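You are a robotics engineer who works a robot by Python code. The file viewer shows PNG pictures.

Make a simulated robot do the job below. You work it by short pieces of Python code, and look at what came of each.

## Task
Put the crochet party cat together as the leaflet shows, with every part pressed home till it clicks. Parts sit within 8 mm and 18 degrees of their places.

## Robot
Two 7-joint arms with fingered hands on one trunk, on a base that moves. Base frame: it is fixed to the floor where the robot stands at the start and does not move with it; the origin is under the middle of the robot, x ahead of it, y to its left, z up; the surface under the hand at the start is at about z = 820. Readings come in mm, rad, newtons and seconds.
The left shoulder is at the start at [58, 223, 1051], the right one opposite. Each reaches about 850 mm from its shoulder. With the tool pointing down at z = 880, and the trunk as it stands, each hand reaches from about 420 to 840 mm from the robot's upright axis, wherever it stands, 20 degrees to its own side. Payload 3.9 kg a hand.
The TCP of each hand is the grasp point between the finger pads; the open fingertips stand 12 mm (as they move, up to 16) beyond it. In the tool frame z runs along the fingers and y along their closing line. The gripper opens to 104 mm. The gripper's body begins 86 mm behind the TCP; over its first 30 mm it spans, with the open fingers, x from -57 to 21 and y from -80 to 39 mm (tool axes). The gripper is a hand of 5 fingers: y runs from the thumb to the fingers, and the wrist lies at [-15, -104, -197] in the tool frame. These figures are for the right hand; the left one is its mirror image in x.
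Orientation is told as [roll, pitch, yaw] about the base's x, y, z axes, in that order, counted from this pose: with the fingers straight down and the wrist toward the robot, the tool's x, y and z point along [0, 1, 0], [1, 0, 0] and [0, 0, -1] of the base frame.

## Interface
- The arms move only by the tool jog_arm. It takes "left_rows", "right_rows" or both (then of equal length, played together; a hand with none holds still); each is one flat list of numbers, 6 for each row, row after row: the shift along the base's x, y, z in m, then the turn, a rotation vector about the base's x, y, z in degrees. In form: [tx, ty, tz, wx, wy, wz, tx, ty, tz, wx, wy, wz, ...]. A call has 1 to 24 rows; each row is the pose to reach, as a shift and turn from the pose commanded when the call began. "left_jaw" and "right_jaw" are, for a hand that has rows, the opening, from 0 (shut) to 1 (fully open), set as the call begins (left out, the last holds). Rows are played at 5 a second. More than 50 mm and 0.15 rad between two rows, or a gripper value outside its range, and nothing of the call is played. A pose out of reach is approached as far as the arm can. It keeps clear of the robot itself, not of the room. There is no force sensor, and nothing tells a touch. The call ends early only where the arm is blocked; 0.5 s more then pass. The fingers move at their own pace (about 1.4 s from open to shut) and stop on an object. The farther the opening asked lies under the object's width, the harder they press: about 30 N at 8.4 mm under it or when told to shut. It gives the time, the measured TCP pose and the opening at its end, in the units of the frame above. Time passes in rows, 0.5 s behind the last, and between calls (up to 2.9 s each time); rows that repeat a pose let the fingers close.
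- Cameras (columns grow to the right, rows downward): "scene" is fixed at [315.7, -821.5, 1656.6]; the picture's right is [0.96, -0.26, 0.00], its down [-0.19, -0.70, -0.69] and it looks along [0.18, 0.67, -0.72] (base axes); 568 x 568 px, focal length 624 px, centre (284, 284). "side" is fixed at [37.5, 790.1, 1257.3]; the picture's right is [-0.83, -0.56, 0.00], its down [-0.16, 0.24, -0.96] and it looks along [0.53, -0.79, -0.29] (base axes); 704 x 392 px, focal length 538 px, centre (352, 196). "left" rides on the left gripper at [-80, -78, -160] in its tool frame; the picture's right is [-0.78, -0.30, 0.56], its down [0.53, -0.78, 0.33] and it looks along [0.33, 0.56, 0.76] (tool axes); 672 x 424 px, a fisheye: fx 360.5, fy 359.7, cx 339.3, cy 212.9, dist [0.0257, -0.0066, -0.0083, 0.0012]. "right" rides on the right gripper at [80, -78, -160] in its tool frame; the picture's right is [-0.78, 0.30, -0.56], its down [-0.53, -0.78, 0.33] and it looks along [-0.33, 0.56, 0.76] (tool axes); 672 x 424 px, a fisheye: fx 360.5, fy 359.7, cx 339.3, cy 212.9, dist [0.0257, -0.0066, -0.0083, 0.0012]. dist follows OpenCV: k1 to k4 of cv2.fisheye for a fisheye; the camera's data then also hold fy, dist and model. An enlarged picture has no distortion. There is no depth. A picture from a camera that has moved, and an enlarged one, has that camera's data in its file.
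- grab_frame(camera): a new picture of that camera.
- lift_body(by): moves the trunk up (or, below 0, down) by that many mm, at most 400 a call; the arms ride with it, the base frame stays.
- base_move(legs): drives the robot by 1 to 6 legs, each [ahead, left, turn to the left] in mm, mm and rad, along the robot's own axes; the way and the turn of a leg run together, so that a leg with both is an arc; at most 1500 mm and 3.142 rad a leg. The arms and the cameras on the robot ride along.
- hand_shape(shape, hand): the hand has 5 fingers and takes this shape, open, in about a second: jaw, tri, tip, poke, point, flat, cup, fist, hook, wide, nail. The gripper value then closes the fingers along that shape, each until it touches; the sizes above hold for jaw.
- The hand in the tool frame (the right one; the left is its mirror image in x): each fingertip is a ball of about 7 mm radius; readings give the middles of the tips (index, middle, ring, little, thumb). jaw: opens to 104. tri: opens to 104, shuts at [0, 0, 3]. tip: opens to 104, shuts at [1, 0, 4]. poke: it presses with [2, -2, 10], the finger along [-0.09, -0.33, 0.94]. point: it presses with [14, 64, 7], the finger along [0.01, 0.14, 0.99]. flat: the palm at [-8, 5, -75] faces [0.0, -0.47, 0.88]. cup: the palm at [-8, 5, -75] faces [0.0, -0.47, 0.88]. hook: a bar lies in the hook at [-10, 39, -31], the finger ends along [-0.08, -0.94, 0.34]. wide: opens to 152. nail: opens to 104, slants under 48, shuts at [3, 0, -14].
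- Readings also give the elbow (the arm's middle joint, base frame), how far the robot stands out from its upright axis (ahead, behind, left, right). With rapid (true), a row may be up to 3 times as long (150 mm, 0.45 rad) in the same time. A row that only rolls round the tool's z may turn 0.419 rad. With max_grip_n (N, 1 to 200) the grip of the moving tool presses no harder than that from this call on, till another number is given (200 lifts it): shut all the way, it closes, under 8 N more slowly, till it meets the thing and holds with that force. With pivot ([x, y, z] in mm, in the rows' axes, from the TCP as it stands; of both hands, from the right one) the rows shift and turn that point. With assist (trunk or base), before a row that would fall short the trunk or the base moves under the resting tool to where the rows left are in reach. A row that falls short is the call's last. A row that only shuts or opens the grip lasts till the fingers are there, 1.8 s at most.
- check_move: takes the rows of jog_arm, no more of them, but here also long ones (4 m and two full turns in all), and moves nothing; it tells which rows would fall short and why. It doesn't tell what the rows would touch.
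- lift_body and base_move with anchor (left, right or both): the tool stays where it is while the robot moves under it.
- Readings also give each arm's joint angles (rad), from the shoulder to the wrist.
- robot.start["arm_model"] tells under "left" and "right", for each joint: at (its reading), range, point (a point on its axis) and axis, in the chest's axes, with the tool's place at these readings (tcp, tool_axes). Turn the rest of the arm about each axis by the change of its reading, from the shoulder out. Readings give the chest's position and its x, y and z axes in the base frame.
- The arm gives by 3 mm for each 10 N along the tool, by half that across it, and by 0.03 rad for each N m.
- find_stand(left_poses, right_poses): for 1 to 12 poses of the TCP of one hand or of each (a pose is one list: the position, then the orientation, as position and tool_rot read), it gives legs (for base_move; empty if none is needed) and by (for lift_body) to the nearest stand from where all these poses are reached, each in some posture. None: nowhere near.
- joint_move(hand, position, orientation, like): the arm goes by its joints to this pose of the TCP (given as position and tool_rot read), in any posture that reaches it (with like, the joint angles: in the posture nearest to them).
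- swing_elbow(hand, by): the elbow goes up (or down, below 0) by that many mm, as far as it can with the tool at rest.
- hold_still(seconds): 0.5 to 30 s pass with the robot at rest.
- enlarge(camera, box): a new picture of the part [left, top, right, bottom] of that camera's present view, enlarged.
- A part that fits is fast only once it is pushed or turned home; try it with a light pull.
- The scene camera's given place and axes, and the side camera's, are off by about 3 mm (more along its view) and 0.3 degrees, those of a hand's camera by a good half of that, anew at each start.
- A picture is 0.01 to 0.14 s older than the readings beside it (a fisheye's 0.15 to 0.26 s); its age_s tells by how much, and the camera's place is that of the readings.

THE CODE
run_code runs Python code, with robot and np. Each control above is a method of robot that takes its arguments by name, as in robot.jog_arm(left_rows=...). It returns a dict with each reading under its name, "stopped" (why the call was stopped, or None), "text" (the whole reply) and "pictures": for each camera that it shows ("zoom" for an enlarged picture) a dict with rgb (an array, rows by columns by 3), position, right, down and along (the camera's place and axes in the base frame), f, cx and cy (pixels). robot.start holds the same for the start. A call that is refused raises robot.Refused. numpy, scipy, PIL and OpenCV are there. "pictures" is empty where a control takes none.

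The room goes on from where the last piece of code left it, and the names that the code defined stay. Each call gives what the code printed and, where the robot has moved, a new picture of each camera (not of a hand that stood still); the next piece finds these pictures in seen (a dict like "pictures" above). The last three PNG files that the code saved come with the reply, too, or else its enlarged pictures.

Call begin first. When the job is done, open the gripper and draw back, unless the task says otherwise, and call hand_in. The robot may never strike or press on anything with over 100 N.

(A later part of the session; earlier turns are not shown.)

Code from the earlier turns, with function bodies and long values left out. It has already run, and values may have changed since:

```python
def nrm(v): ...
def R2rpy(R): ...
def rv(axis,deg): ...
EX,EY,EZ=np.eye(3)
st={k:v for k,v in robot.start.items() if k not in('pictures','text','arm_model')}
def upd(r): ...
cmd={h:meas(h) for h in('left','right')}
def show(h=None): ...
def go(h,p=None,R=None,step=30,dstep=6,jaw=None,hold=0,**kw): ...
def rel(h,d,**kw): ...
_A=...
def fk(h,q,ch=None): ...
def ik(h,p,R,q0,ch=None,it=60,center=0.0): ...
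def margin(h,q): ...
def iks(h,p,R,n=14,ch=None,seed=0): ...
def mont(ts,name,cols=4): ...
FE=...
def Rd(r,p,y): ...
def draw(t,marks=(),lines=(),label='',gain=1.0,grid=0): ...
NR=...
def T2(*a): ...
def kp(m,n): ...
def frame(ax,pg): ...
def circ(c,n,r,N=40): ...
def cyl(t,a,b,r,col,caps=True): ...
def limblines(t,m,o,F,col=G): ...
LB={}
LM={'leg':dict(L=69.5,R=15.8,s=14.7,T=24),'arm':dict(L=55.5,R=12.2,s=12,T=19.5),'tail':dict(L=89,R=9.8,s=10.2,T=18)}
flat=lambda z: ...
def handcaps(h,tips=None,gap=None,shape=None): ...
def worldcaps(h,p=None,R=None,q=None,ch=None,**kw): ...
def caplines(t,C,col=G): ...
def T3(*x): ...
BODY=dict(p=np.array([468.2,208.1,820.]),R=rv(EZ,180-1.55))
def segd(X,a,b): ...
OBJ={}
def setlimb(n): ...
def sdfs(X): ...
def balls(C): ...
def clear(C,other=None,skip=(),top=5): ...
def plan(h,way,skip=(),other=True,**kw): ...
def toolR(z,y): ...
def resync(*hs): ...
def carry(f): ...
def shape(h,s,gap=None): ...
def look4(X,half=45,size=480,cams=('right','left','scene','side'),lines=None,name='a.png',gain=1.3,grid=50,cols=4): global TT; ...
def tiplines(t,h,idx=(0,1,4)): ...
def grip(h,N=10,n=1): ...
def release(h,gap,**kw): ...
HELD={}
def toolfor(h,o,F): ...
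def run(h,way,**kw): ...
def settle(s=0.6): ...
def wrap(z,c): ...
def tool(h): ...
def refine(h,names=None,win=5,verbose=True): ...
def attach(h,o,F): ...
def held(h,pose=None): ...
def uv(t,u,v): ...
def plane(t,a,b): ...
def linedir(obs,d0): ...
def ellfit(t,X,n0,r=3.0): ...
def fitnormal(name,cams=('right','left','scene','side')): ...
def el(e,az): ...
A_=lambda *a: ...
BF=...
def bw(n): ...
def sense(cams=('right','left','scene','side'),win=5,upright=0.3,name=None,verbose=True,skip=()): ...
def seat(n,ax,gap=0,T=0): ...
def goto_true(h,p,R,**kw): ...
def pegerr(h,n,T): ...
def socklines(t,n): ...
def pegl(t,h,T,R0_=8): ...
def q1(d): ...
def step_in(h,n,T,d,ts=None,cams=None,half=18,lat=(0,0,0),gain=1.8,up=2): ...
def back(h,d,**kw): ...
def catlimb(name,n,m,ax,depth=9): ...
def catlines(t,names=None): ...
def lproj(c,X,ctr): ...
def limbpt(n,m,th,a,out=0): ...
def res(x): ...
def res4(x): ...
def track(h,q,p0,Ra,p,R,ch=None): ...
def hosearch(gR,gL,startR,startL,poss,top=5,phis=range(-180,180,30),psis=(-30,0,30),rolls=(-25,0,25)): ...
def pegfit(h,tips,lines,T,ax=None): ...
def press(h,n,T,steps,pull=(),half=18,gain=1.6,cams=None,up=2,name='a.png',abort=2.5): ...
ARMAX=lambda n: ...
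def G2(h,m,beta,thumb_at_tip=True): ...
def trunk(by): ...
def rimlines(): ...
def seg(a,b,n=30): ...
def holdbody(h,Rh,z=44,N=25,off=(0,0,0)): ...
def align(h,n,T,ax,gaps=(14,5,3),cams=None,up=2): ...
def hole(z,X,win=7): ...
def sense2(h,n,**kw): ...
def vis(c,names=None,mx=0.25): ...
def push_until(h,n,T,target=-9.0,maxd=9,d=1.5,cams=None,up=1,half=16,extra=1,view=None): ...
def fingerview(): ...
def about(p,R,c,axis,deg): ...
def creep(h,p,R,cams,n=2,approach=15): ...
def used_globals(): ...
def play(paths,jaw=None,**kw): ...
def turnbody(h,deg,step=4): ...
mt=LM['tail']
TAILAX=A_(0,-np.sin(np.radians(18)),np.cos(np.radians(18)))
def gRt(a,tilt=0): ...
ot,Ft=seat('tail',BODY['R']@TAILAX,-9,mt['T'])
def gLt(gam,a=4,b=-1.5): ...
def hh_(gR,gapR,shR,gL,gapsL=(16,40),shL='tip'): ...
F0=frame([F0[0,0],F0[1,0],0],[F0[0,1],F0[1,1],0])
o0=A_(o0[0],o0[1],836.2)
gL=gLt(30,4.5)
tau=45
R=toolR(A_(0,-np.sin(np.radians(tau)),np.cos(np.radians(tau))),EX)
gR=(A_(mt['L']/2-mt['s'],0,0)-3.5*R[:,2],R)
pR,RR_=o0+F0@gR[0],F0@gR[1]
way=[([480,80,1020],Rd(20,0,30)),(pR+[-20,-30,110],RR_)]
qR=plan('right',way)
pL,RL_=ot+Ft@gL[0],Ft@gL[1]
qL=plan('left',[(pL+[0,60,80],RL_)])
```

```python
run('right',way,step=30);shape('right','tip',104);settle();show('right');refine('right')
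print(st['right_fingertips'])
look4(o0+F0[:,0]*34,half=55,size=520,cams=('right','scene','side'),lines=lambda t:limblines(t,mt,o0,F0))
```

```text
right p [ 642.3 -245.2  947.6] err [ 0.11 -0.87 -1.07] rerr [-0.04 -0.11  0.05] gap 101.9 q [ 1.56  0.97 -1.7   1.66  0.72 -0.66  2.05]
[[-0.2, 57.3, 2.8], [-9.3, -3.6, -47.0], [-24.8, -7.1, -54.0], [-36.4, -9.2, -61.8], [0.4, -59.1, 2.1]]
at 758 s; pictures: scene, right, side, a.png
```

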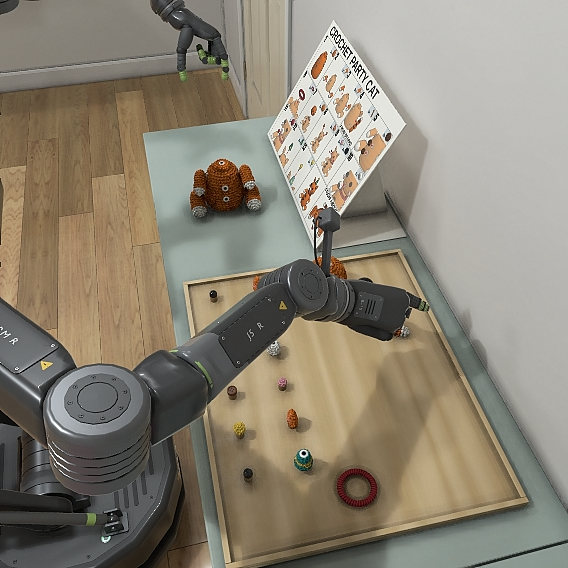

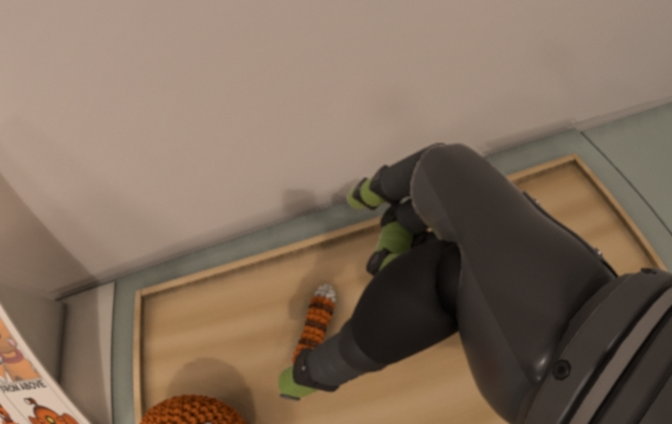

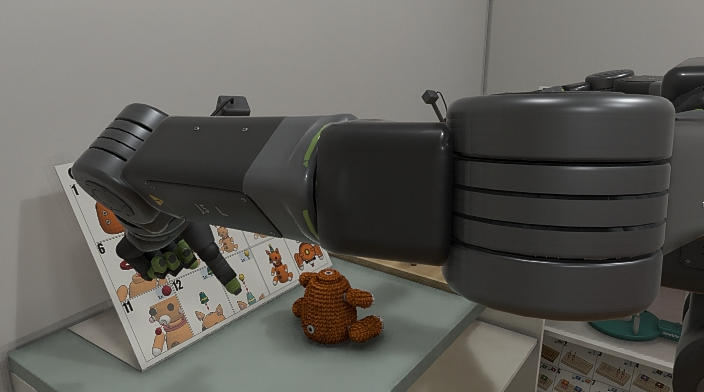

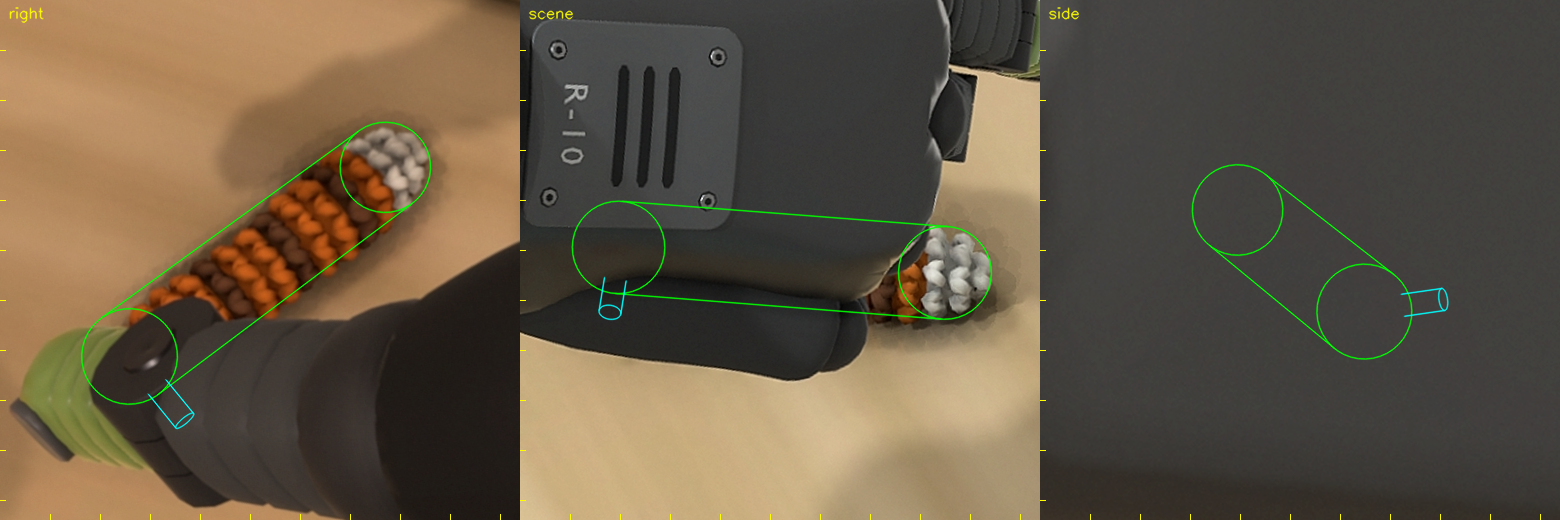

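```python
go('left',[440,400,1120],step=30);settle()
pj,Rj=A_(450,330,1120),Rd(-70,0,-10)
qj,ok=ik('left',pj,Rj,[1.0,1.26,-1.57,1.61,0.42,0.54,1.72],center=0.5);print(qj,ok,st['left_joint angles'])
q_=np.array(st['left_joint angles'])
for t_ in np.linspace(0,1,7):
    p_,R_,P_,_=fk('left',q_+(qj-q_)*t_);print(p_.round(0),P_[3].round(0),clear(worldcaps('left',p_,R_,q_+(qj-q_)*t_),top=2))
```

```text
[ 2.54  1.39 -2.57  1.57 -0.13  0.98  3.  ] False [-0.508, 1.7, 0.873, 1.599, 2.173, -1.208, 0.113]
[ 438.  401. 1120.] [  67.  549. 1191.] [(249.5, 'body', 't0'), (255.6, 'leaflet', 't0')]
[ 505.  494. 1117.] [  46.  552. 1179.] [(217.5, 'leaflet', 't0'), (273.9, 'wall', 'f0')]
[ 549.  550. 1140.] [  41.  553. 1160.] [(239.6, 'leaflet', 't0'), (243.3, 'wall', 't0')]
[ 574.  531. 1179.] [  52.  553. 1147.] [(220.5, 'wall', 't0'), (228.1, 'leaflet', 't4')]
[ 570.  447. 1203.] [  70.  551. 1148.] [(210.9, 'leaflet', 't0'), (216.1, 'wall', 't0')]
[ 526.  358. 1182.] [  84.  548. 1166.] [(219.6, 'leaflet', 'f3'), (247.5, 'wall', 'f0')]
[ 452.  330. 1119.] [  81.  546. 1195.] [(211.5, 'body', 't0'), (229.3, 'cat_armL', 't0')]
at 760 s; pictures: scene, left, side
```

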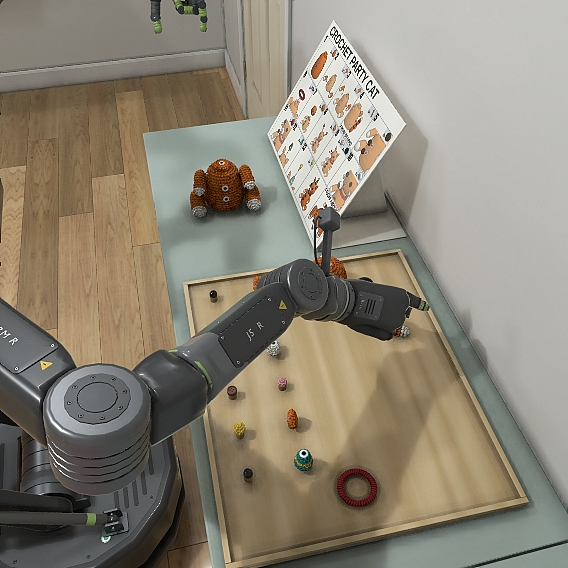

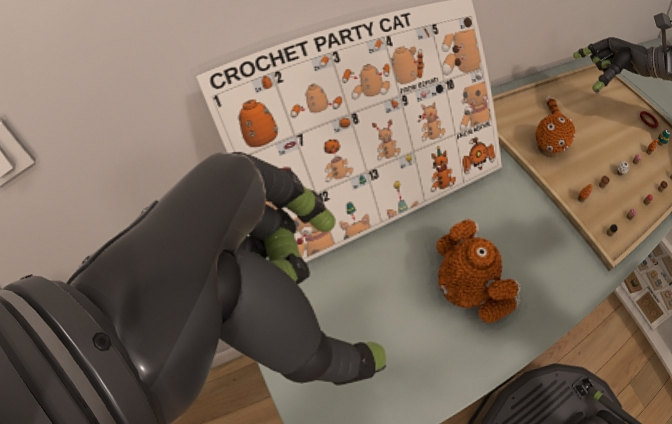

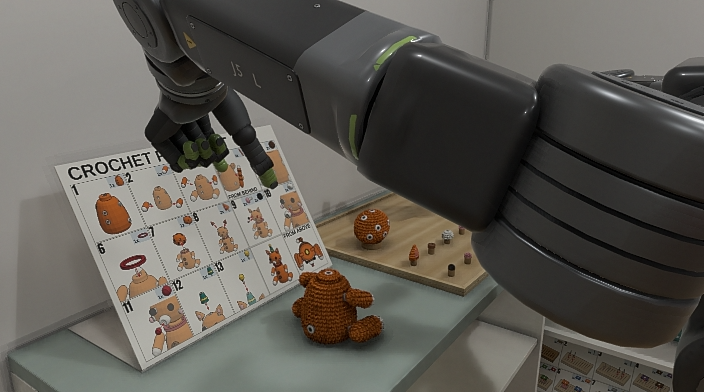

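```python
print(_A['left']['rg'].T)
pj,Rj=A_(470,230,1080),Rd(-45,0,-15)
for q in iks('left',pj,Rj,n=30): print(q,'%.2f'%margin('left',q),fk('left',q)[2][3].round(0))
qj,ok=ik('left',pj,Rj,[1.2,0.9,-1.4,1.9,0.5,-0.3,1.7]);print(qj,ok)
for t_ in np.linspace(0,1,7):
    p_,R_,P_,_=fk('left',q_+(qj-q_)*t_);print(p_.round(0),P_[3].round(0),clear(worldcaps('left',p_,R_,q_+(qj-q_)*t_),top=2))
```

```text
[[-1.15 -0.4  -2.57  0.03 -2.86 -2.01 -3.  ]
 [ 2.97  2.57  2.57  2.51  2.86  2.01  3.  ]]
[ 0.98  1.08 -0.51  1.79  1.81 -1.21  0.54] 0.72 [ 164.  511. 1065.]
[ 0.94  1.05 -0.44  1.79 -1.36  1.25 -2.59] 0.42 [ 168.  505. 1055.]
[-0.8   1.93  0.87  1.79  2.47 -0.72  0.17] 0.35 [ 132.  527. 1225.]
[ 2.37 -0.2   2.31  1.79  1.64  1.62  1.85] 0.20 [ 273.  177. 1360.]
[ 2.35 -0.22  2.28  1.79 -1.48 -1.65 -1.29] 0.18 [ 276.  171. 1354.]
[-0.39  2.4   0.06  1.79  0.45  0.66  2.43] 0.16 [ 149.  446. 1359.]
[-0.39  2.52 -0.04  1.79 -2.48 -0.72 -0.88] 0.05 [ 158.  419. 1379.]
[ 2.09  1.26 -1.95  1.79  2.32 -0.79  0.28] True
[ 438.  401. 1120.] [  67.  549. 1191.] [(249.5, 'body', 't0'), (255.6, 'leaflet', 't0')]
[ 433.  410. 1105.] [  47.  553. 1173.] [(247.2, 'body', 't0'), (252.4, 'leaflet', 't0')]
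[ 438.  393. 1087.] [  46.  553. 1148.] [(223.4, 'body', 't0'), (238.7, 'leaflet', 't0')]
[ 451.  351. 1075.] [  65.  551. 1131.] [(187.6, 'body', 't0'), (205.8, 'cat_armL', 't0')]
[ 463.  298. 1073.] [  94.  546. 1132.] [(159.0, 'body', 't0'), (173.9, 'cat_armL', 't0')]
[ 469.  251. 1076.] [ 122.  539. 1154.] [(149.5, 'body', 't0'), (161.0, 'cat_armL', 't0')]
[ 470.  230. 1080.] [ 134.  532. 1196.] [(150.1, 'body', 't0'), (160.6, 'cat_armL', 't0')]
at 760 s; pictures: none, as the robot has not moved
```

```python
qj=A_(0.98,1.08,-0.51,1.79,1.81,-1.21,0.54)
for t_ in np.linspace(0,1,5):
    p_,R_,P_,_=fk('left',q_+(qj-q_)*t_);print(p_.round(0),P_[3].round(0),clear(worldcaps('left',p_,R_,q_+(qj-q_)*t_),top=2))
def jmove(h,p,R,like):
    upd(robot.joint_move(hand=h,position=[float(x) for x in p],orientation=[float(x) for x in R2rpy(R)],like=[float(x) for x in like]));settle();resync(h);go(h,p,R);settle();show(h)
jmove('left',pj,Rj,qj)
qL=plan('left',[([470,340,940],Rd(-25,-10,-4)),(pL+[0,50,30],RL_),(pL+[0,30,0],RL_)]);print(qL)
```

```text
[ 438.  401. 1120.] [  67.  549. 1191.] [(249.5, 'body', 't0'), (255.6, 'leaflet', 't0')]
[ 425.  422. 1095.] [  42.  554. 1148.] [(249.8, 'body', 't0'), (254.0, 'leaflet', 't0')]
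[ 433.  394. 1069.] [  54.  549. 1098.] [(212.2, 'body', 't0'), (230.4, 'cat_armR', 't0')]
[ 455.  324. 1063.] [ 100.  534. 1065.] [(160.1, 'body', 't0'), (177.3, 'cat_armL', 't0')]
[ 471.  229. 1081.] [ 166.  510. 1065.] [(151.2, 'body', 't0'), (161.4, 'cat_armL', 't0')]
left p [ 470.4  228.2 1080. ] err [ 0.4 -1.8  0. ] rerr [-0.02  0.06 -0.01] gap 72.6 q [ 1.07  1.15 -0.65  1.79  1.89 -1.15  0.53]
left [470. 340. 940.] ik True mg 0.58 [(97.9, 'body', 't0'), (101.7, 'table', 't4'), (106.0, 'cat_armR', 't4'), (108.3, 'cat_armL', 't0')]
left [472.46 314.38 882.94] ik True mg 0.02 [(39.7, 'table', 't4'), (64.3, 'body', 't0'), (82.4, 'cat_armL', 't0'), (84.4, 'cat_legR', 't4')]
left [472.46 294.38 852.94] ik True mg 0.03 [(9.7, 'table', 't4'), (41.5, 'body', 't0'), (62.3, 'cat_legR', 't4'), (64.1, 'cat_legL', 't0')]
every row is in reach
[ 0.3   1.15 -0.6   1.52  2.82 -0.63 -0.86]
at 766 s; pictures: scene, left, side
```

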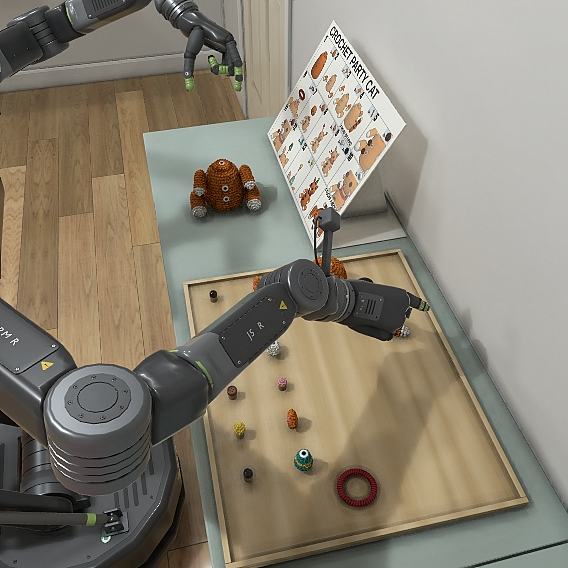

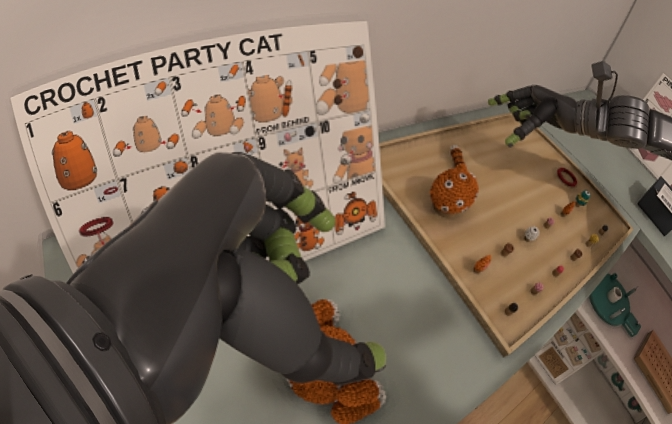

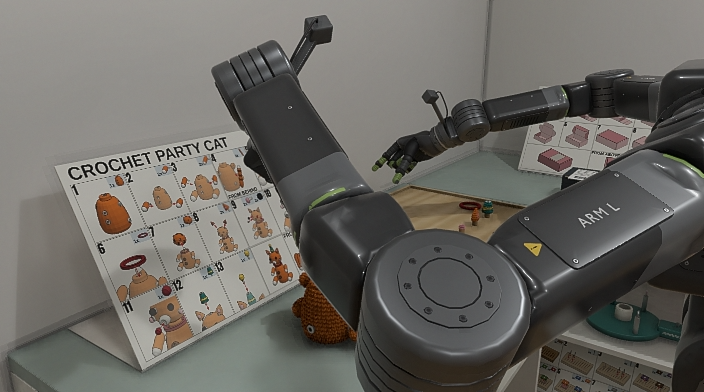

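```python
plan('right',[(pR-50*RR_[:,2],RR_)]);plan('left',[([500,20,1100],Rd(-30,0,-35))])
go('right',pR-50*RR_[:,2],RR_,step=20);go('left',[500,20,1100],Rd(-30,0,-35));settle();refine('right');refine('left');show()
look4(o0+F0[:,0]*34,half=55,size=560,cams=('right','left','scene'),lines=lambda t:limblines(t,mt,o0,F0))
```

```text
right [ 641.74 -243.17  874.03] ik True mg 0.80 [(38.2, 'tail', 't0'), (38.4, 'tray', 't0'), (44.4, 'table', 't0'), (49.2, 'head', 't4')]
every row is in reach
left [ 500.   20. 1100.] ik True mg 0.68 [(152.8, 'body', 't4'), (162.9, 'cat_armR', 't4'), (163.1, 'cat_armL', 't0'), (187.7, 'leaflet', 'f3')]
every row is in reach
refine right ['headtop', 'hearL'] dx [ 1.44 -0.01  0.58  0.49  0.32 -0.65] res [0.09 0.08]
refine left ['headtop', 'muz', 'hearR', 'heyeR'] dx [ 0.76  0.06  0.45  0.47 -1.26 -1.42] res [0.02 0.11 0.11 0.06]
left p [ 502.3   18.3 1099. ] err [ 2.3 -1.7 -1. ] rerr [0.13 0.33 0.11] gap 72.6 q [ 1.45  0.52 -0.93  1.59  1.57 -1.33  0.57]
right p [ 642.  -246.2  872.7] err [ 0.26 -3.03 -1.33] rerr [ 0.07 -0.05 -0.  ] gap 101.9 q [ 1.4   0.93 -1.69  1.58  0.5  -0.57  2.2 ]
at 771 s; pictures: scene, right, left, side, a.png
```

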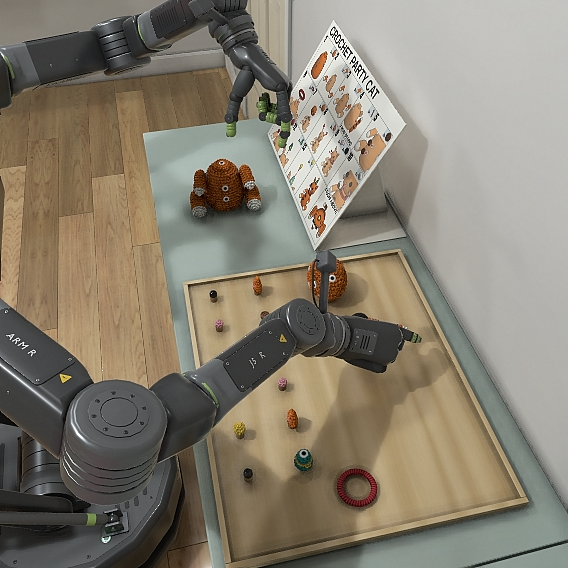

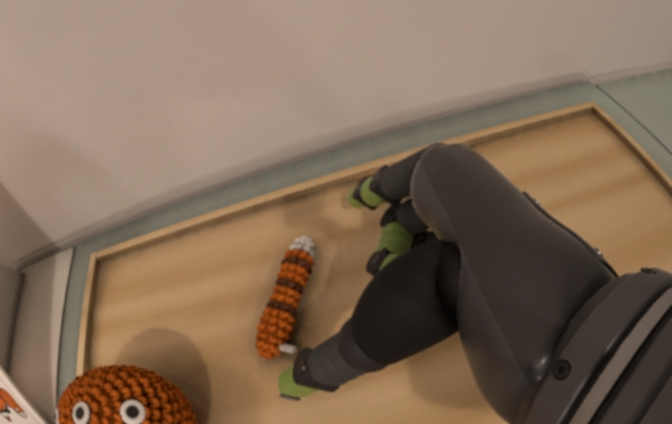

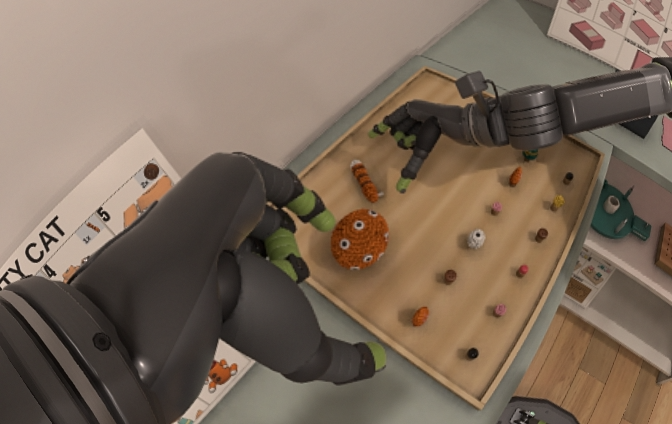

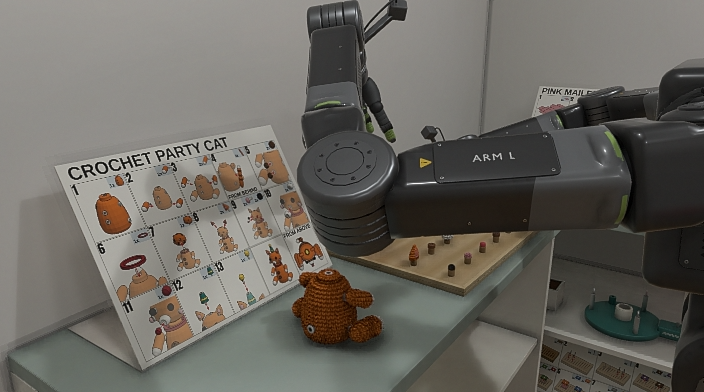

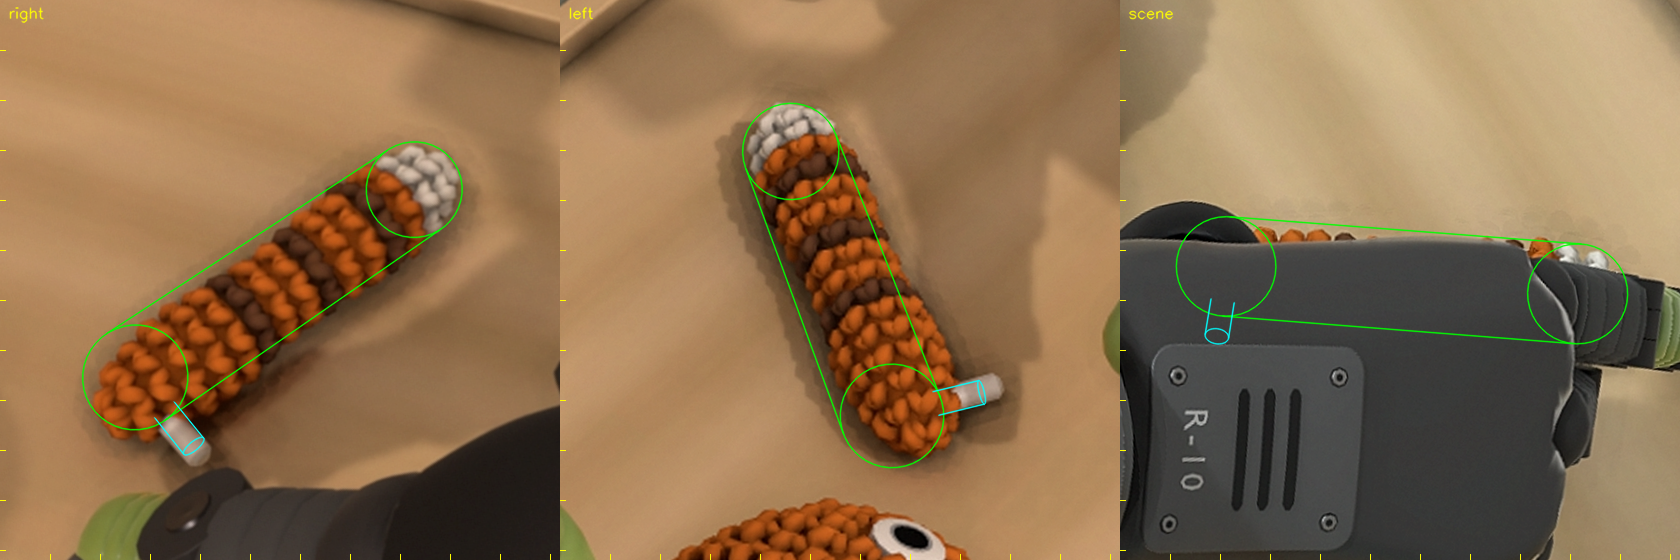

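```python
r_,l_=TT['right'],TT['left']
XA=T2((r_,142,390),(l_,907,406));XB=T2((r_,417,191),(l_,795,149));XT=T2((r_,200,456),(l_,996,386));print(XA,XB,XT,np.linalg.norm(XB-XA))
ax_=nrm(XB-XA);o0=XA+ax_*((XT-XA)@ax_);print((XT-XA)@ax_,np.linalg.norm(XT-o0));F0=frame(ax_,XT-o0);print(o0,F0)
mt=dict(mt,T=float(np.linalg.norm(XT-o0)))
mont([draw(t,lines=limblines(t,mt,o0,F0),gain=1.3,grid=50) for t in(r_,l_)],'a.png')
```

```text
[ 633.1  -194.67  837.91] [ 691.39 -233.08  836.75] [ 623.27 -209.11  837.69] 69.81793027697864
-0.2589145504918758 17.461545183582167
[ 632.88 -194.53  837.92] [[ 0.83 -0.55 -0.01]
 [-0.55 -0.83  0.02]
 [-0.02 -0.01 -1.  ]]
at 771 s; pictures: a.png
```

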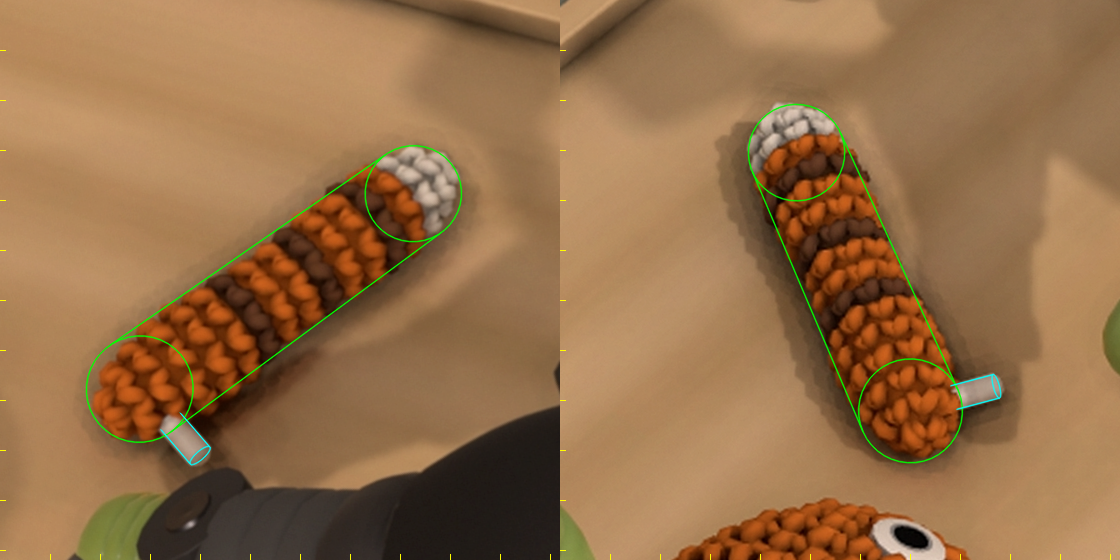

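```python
Fh=frame([F0[0,0],F0[1,0],0],[F0[0,1],F0[1,1],0])
RR_=Fh@gR[1];pR=o0+F0[:,0]*34.6+[0,0,0.5]-3.0*RR_[:,2]+1.0*RR_[:,1]
print(clear(worldcaps('right',pR,RR_),skip=('tail',)))
def creep2(h,p,R,approach=15,n=2):
    goto_true(h,p-approach*R[:,2],R,step=12,dstep=4);settle();refine(h,verbose=False)
    goto_true(h,p,R,step=5);settle();refine(h,verbose=False)
    for i in range(n):
        e_=p-tool(h)[0];print('err',-e_)
        if np.linalg.norm(e_)<0.6: break
        rel(h,e_*0.7);settle();refine(h,verbose=False)
    print('final err',tool(h)[0]-p)
creep2('right',pR,RR_,approach=20)
look4(o0+F0[:,0]*34,half=68,size=600,cams=('right','left'),lines=lambda t:limblines(t,mt,o0,F0)+tiplines(t,'right',(0,4)))
```

```text
[(4.3, 'tray', 't0'), (10.3, 'table', 't0'), (28.9, 'rim', 't0'), (32.9, 'head', 't4'), (63.3, 'chk2', 'wr')]
err [-0.19  1.73 -0.62]
err [-0.38  0.48  0.82]
final err [0.62 0.36 0.12]
at 777 s; pictures: scene, right, side, a.png
```

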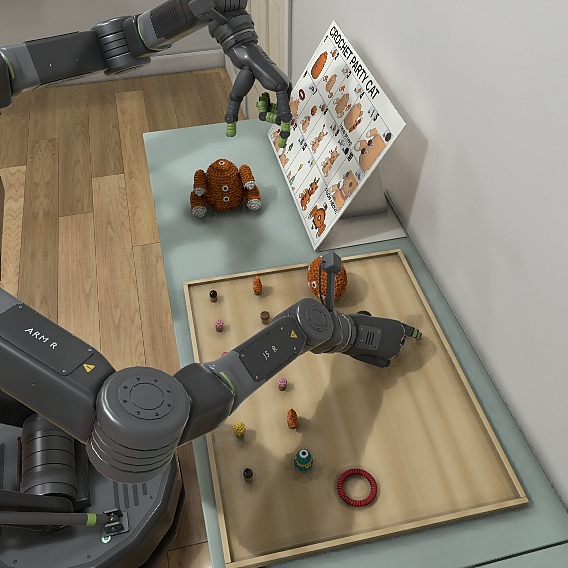

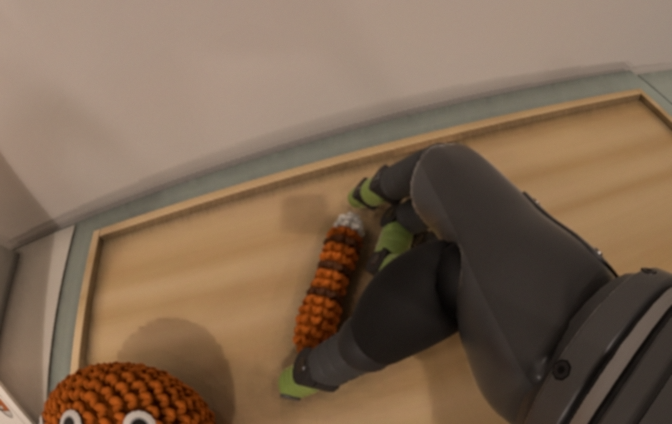

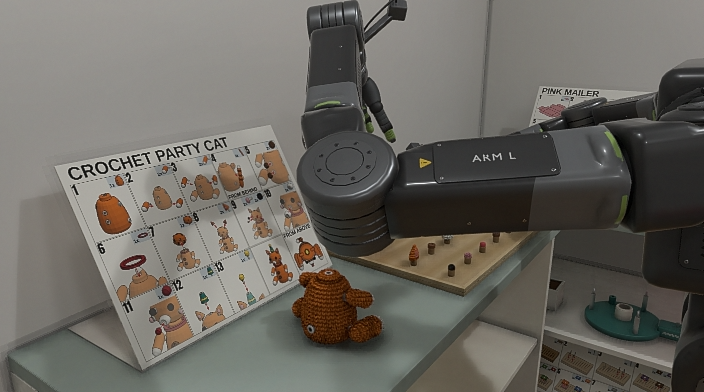

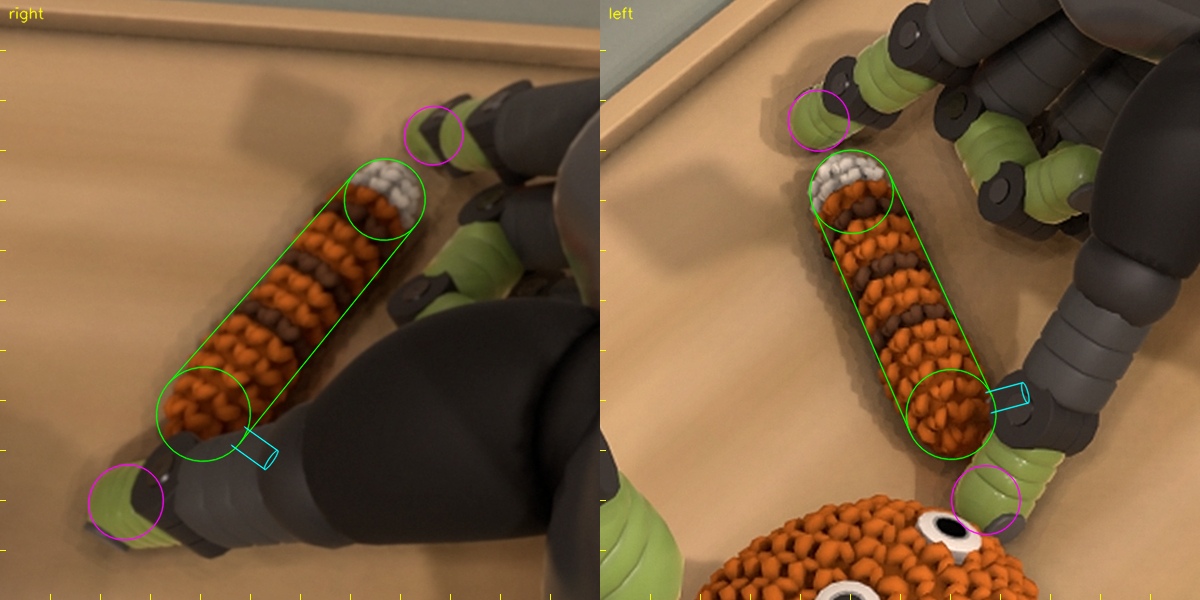

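```python
grip('right',6);grip('right',14);settle();refine('right')
look4(o0+F0[:,0]*34,half=60,size=520,cams=('right','left'),lines=lambda t:limblines(t,mt,o0,F0)+tiplines(t,'right',(0,4)))
```

```text
right gap 90.3 [[0.0, 48.8, 6.1], [-8.9, -3.1, -57.2], [-23.9, -7.6, -64.0], [-36.0, -6.7, -70.8], [0.2, -52.5, 3.6]]
right gap 89.5 [[-0.5, 47.1, 5.0], [-9.0, -1.6, -58.4], [-25.0, -3.9, -65.8], [-36.9, -6.4, -69.9], [0.4, -51.1, 2.8]]
refine right ['headtop'] dx [ 1.19 -0.14  0.08  0.11  0.39 -0.51] res [0.05]
at 780 s; pictures: scene, right, side, a.png
```

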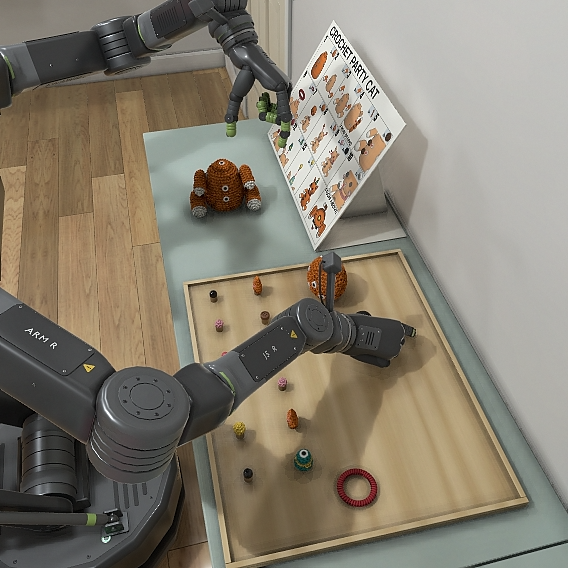

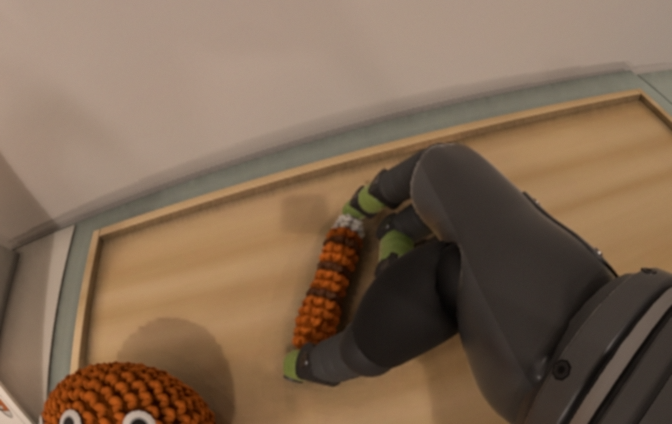

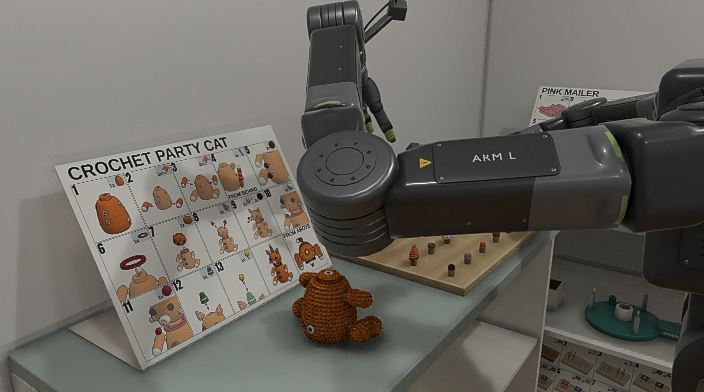

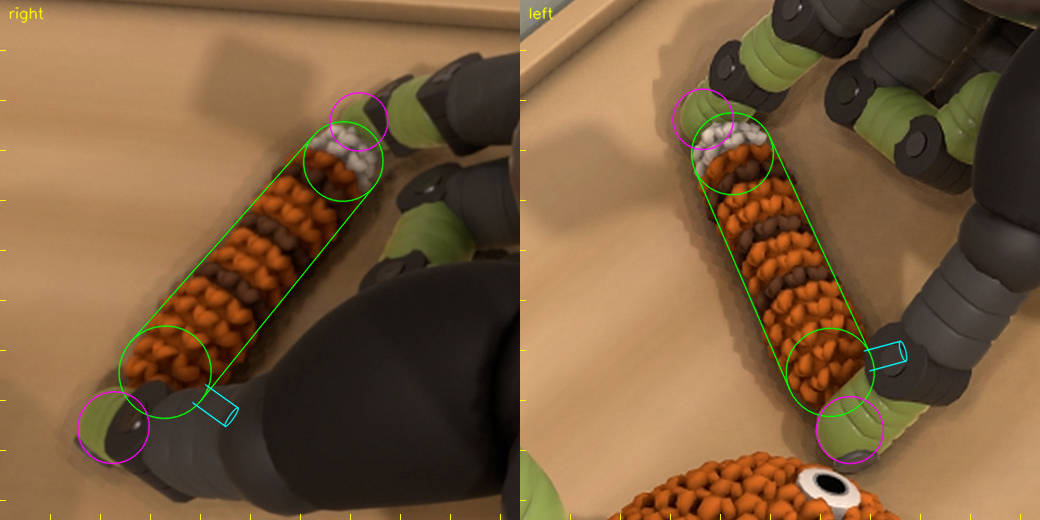

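```python
attach('right',o0,F0);OBJ.pop('tail');rel('right',[0,0,16],step=8);settle();print(st['right_finger_gap']);rel('right',[0,-10,90],step=20);settle();print(st['right_finger_gap'],st['right_fingertips'])
ph,Fh_=HELD['right'];gR=(-Fh_.T@ph,Fh_.T);print(hh_(gR,84,'tip',gL,(16,30,40)))
sR=(*cmd['right'],np.array(st['right_joint angles']));sL=(*cmd['left'],np.array(st['left_joint angles']))
HO=hosearch(gR,gL,sR,sL,[(520,20,1000),(520,0,1080)],top=8,psis=(-45,-30,-15,0,15),rolls=(-25,0,25),phis=range(-60,61,15))
```

```text
89.5
87.8 [[0.1, 45.9, 4.9], [-9.0, -1.6, -58.4], [-25.0, -3.9, -65.8], [-36.9, -6.4, -69.9], [-0.3, -50.9, 3.1]]
[(4.8, 'th', 't4'), (5.7, 'th', 't4'), (7.5, 'th', 't4')]
0.59 ((520, 0, 1080), 0, -15, -25) R [ 32. -23.  17.] [ 1.97  0.67 -1.84  1.83  0.99 -0.42  1.46] L [-87.  65. -12.] [ 1.26  0.55 -0.89  1.48  1.84 -1.26  1.86]
0.70 ((520, 20, 1000), 0, -15, 0) R [ 58. -34.   5.] [ 1.19  0.72 -1.35  1.83 -0.25 -0.25  2.26] L [-41.  54.  29.] [ 1.32  0.55 -1.03  1.54  1.53 -1.41  1.92]
0.71 ((520, 20, 1000), 0, 0, 0) R [ 58. -34.  20.] [ 1.3   0.68 -1.45  1.62  0.11  0.16  1.97] L [-41.  54.  44.] [ 1.29  0.59 -1.02  1.72  1.37 -1.38  2.29]
0.72 ((520, 0, 1080), -15, -15, 0) R [ 50. -48.  10.] [ 1.35  0.8  -1.35  1.92 -0.3  -0.27  2.21] L [-55.  43.  18.] [ 1.39  0.56 -0.97  1.69  1.43 -1.33  1.99]
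0.75 ((520, 0, 1080), -15, -15, -25) R [ 23. -34.  28.] [ 1.96  0.69 -1.86  1.88  0.66 -0.34  1.53] L [-89.  52.  -8.] [ 1.15  0.63 -0.85  1.69  1.66 -1.03  1.88]
0.78 ((520, 20, 1000), 15, -15, -25) R [ 39. -11.   9.] [ 1.77  0.61 -1.81  1.77  0.89 -0.49  1.67] L [-88.  79. -20.] [ 1.22  0.49 -0.96  1.22  1.95 -1.45  1.71]
0.78 ((520, 0, 1080), -15, 0, 0) R [ 50. -48.  25.] [ 1.35  0.76 -1.31  1.72 -0.07  0.17  2.  ] L [-55.  43.  33.] [ 1.38  0.56 -0.98  1.85  1.21 -1.39  2.37]
0.84 ((520, 20, 1000), 0, -30, -25) R [ 32. -23.   2.] [ 1.69  0.6  -1.73  1.94  0.41 -0.83  1.94] L [-87.  65. -27.] [ 1.21  0.46 -0.94  1.16  1.96 -1.45  1.39]
at 784 s; pictures: scene, right, side
```

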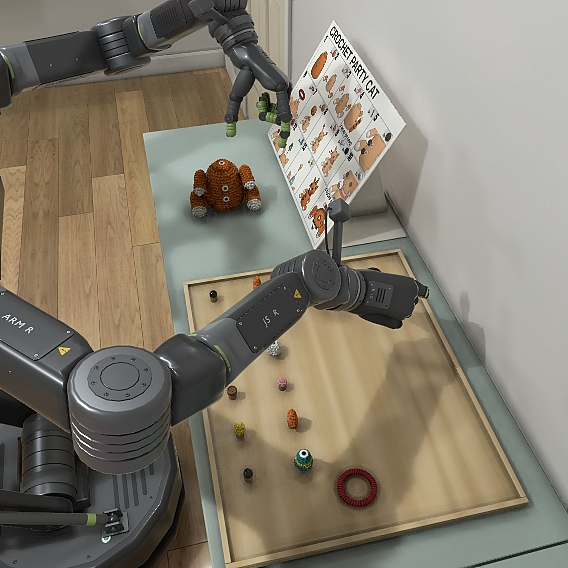

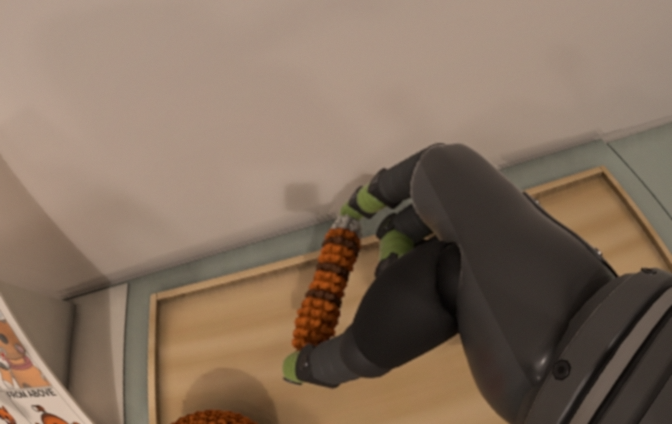

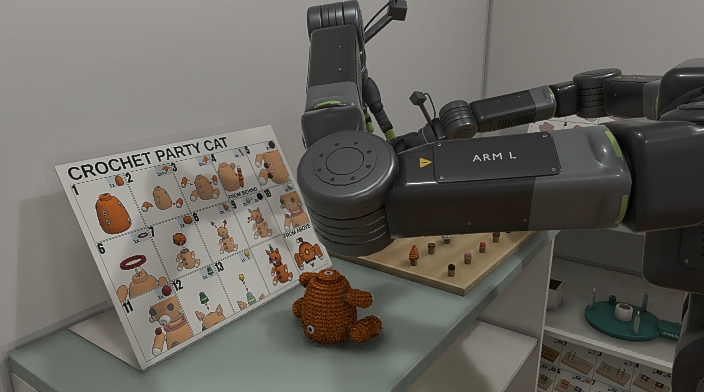

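```python
_,Fx,rr_,kk=HO[0];(pRh,RRh,qRh,_,_),(pLh,RLh,qLh,_,_)=rr_;print(Fx)
plan('left',[(pLh-90*RLh[:,2],RLh)],gap=40,shape='tip')
ocL=worldcaps('left',pLh-90*RLh[:,2],RLh,qLh,gap=40,shape='tip')
plan('right',[(pRh,RRh)],other=ocL)
print(clear(worldcaps('left',pLh,RLh,qLh,gap=40,shape='tip'),worldcaps('right',pRh,RRh,qRh)))
```

```text
[[ 0.89  0.21  0.41]
 [ 0.27 -0.96 -0.09]
 [ 0.38  0.19 -0.91]]
left [ 547.86   92.96 1083.35] ik True mg 0.59 [(124.8, 'leaflet', 'f0'), (125.9, 'body', 'palm'), (128.7, 'cat_armL', 'palm'), (160.3, 'wall', 'cam')]
every row is in reach
right [ 550.99    8.57 1096.19] ik True mg 0.67 [(58.6, 'head', 't4'), (73.0, 'OTHER', 't0'), (94.2, 'wall', 'f0'), (110.6, 'leaflet', 't0')]
every row is in reach
[(8.5, 'OTHER', 't4'), (142.2, 'leaflet', 'f0'), (148.9, 'body', 'palm'), (155.6, 'cat_armL', 'palm'), (166.8, 'table', 'elbow')]
at 784 s; pictures: scene, side
```

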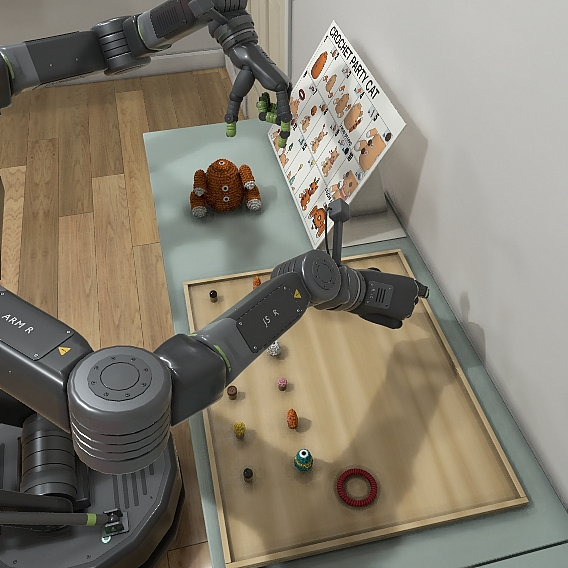

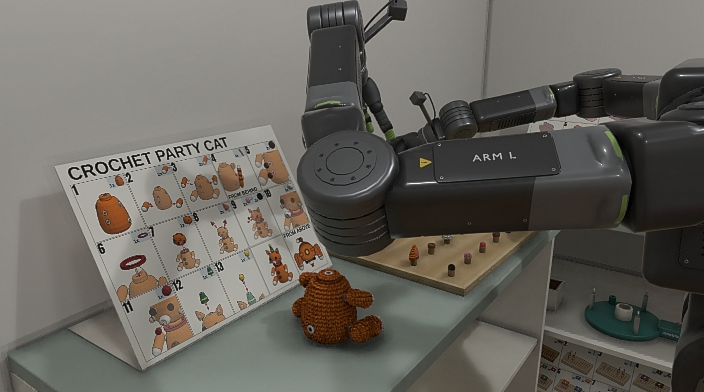

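```python
go('left',pLh-90*RLh[:,2],RLh,jaw=40/104);run('right',[(cmd['right'][0]+[-20,0,70],cmd['right'][1]),(pRh,RRh)],step=22,dstep=5);settle();show();refine('right');refine('left')
o2,F2=held('right')
look4(o2+F2[:,0]*30,half=62,size=480,lines=lambda t:limblines(t,mt,o2,F2))
```

```text
left p [ 549.5   93.2 1082.5] err [ 1.64  0.24 -0.85] rerr [-0.11  0.23 -0.23] gap 38.7 q [ 1.28  0.66 -0.85  1.32  1.97 -1.4   1.66]
right p [ 551.2    8.9 1096.6] err [0.21 0.33 0.41] rerr [ 0.14  0.22 -0.04] gap 88.9 q [ 1.92  0.68 -1.78  1.83  1.01 -0.46  1.41]
refine right ['neck', 'btnU', 'btnD'] dx [-0.11 -0.09  0.15 -0.1   0.03  0.32] res [0.09 0.04 0.05]
refine left ['neck', 'headtop', 'muz', 'hat', 'hearR'] dx [-0.83 -0.07  0.3  -0.27  0.24 -3.23] res [0.04 0.15 0.02 0.04 0.04]
at 793 s; pictures: scene, right, left, side, a.png
```

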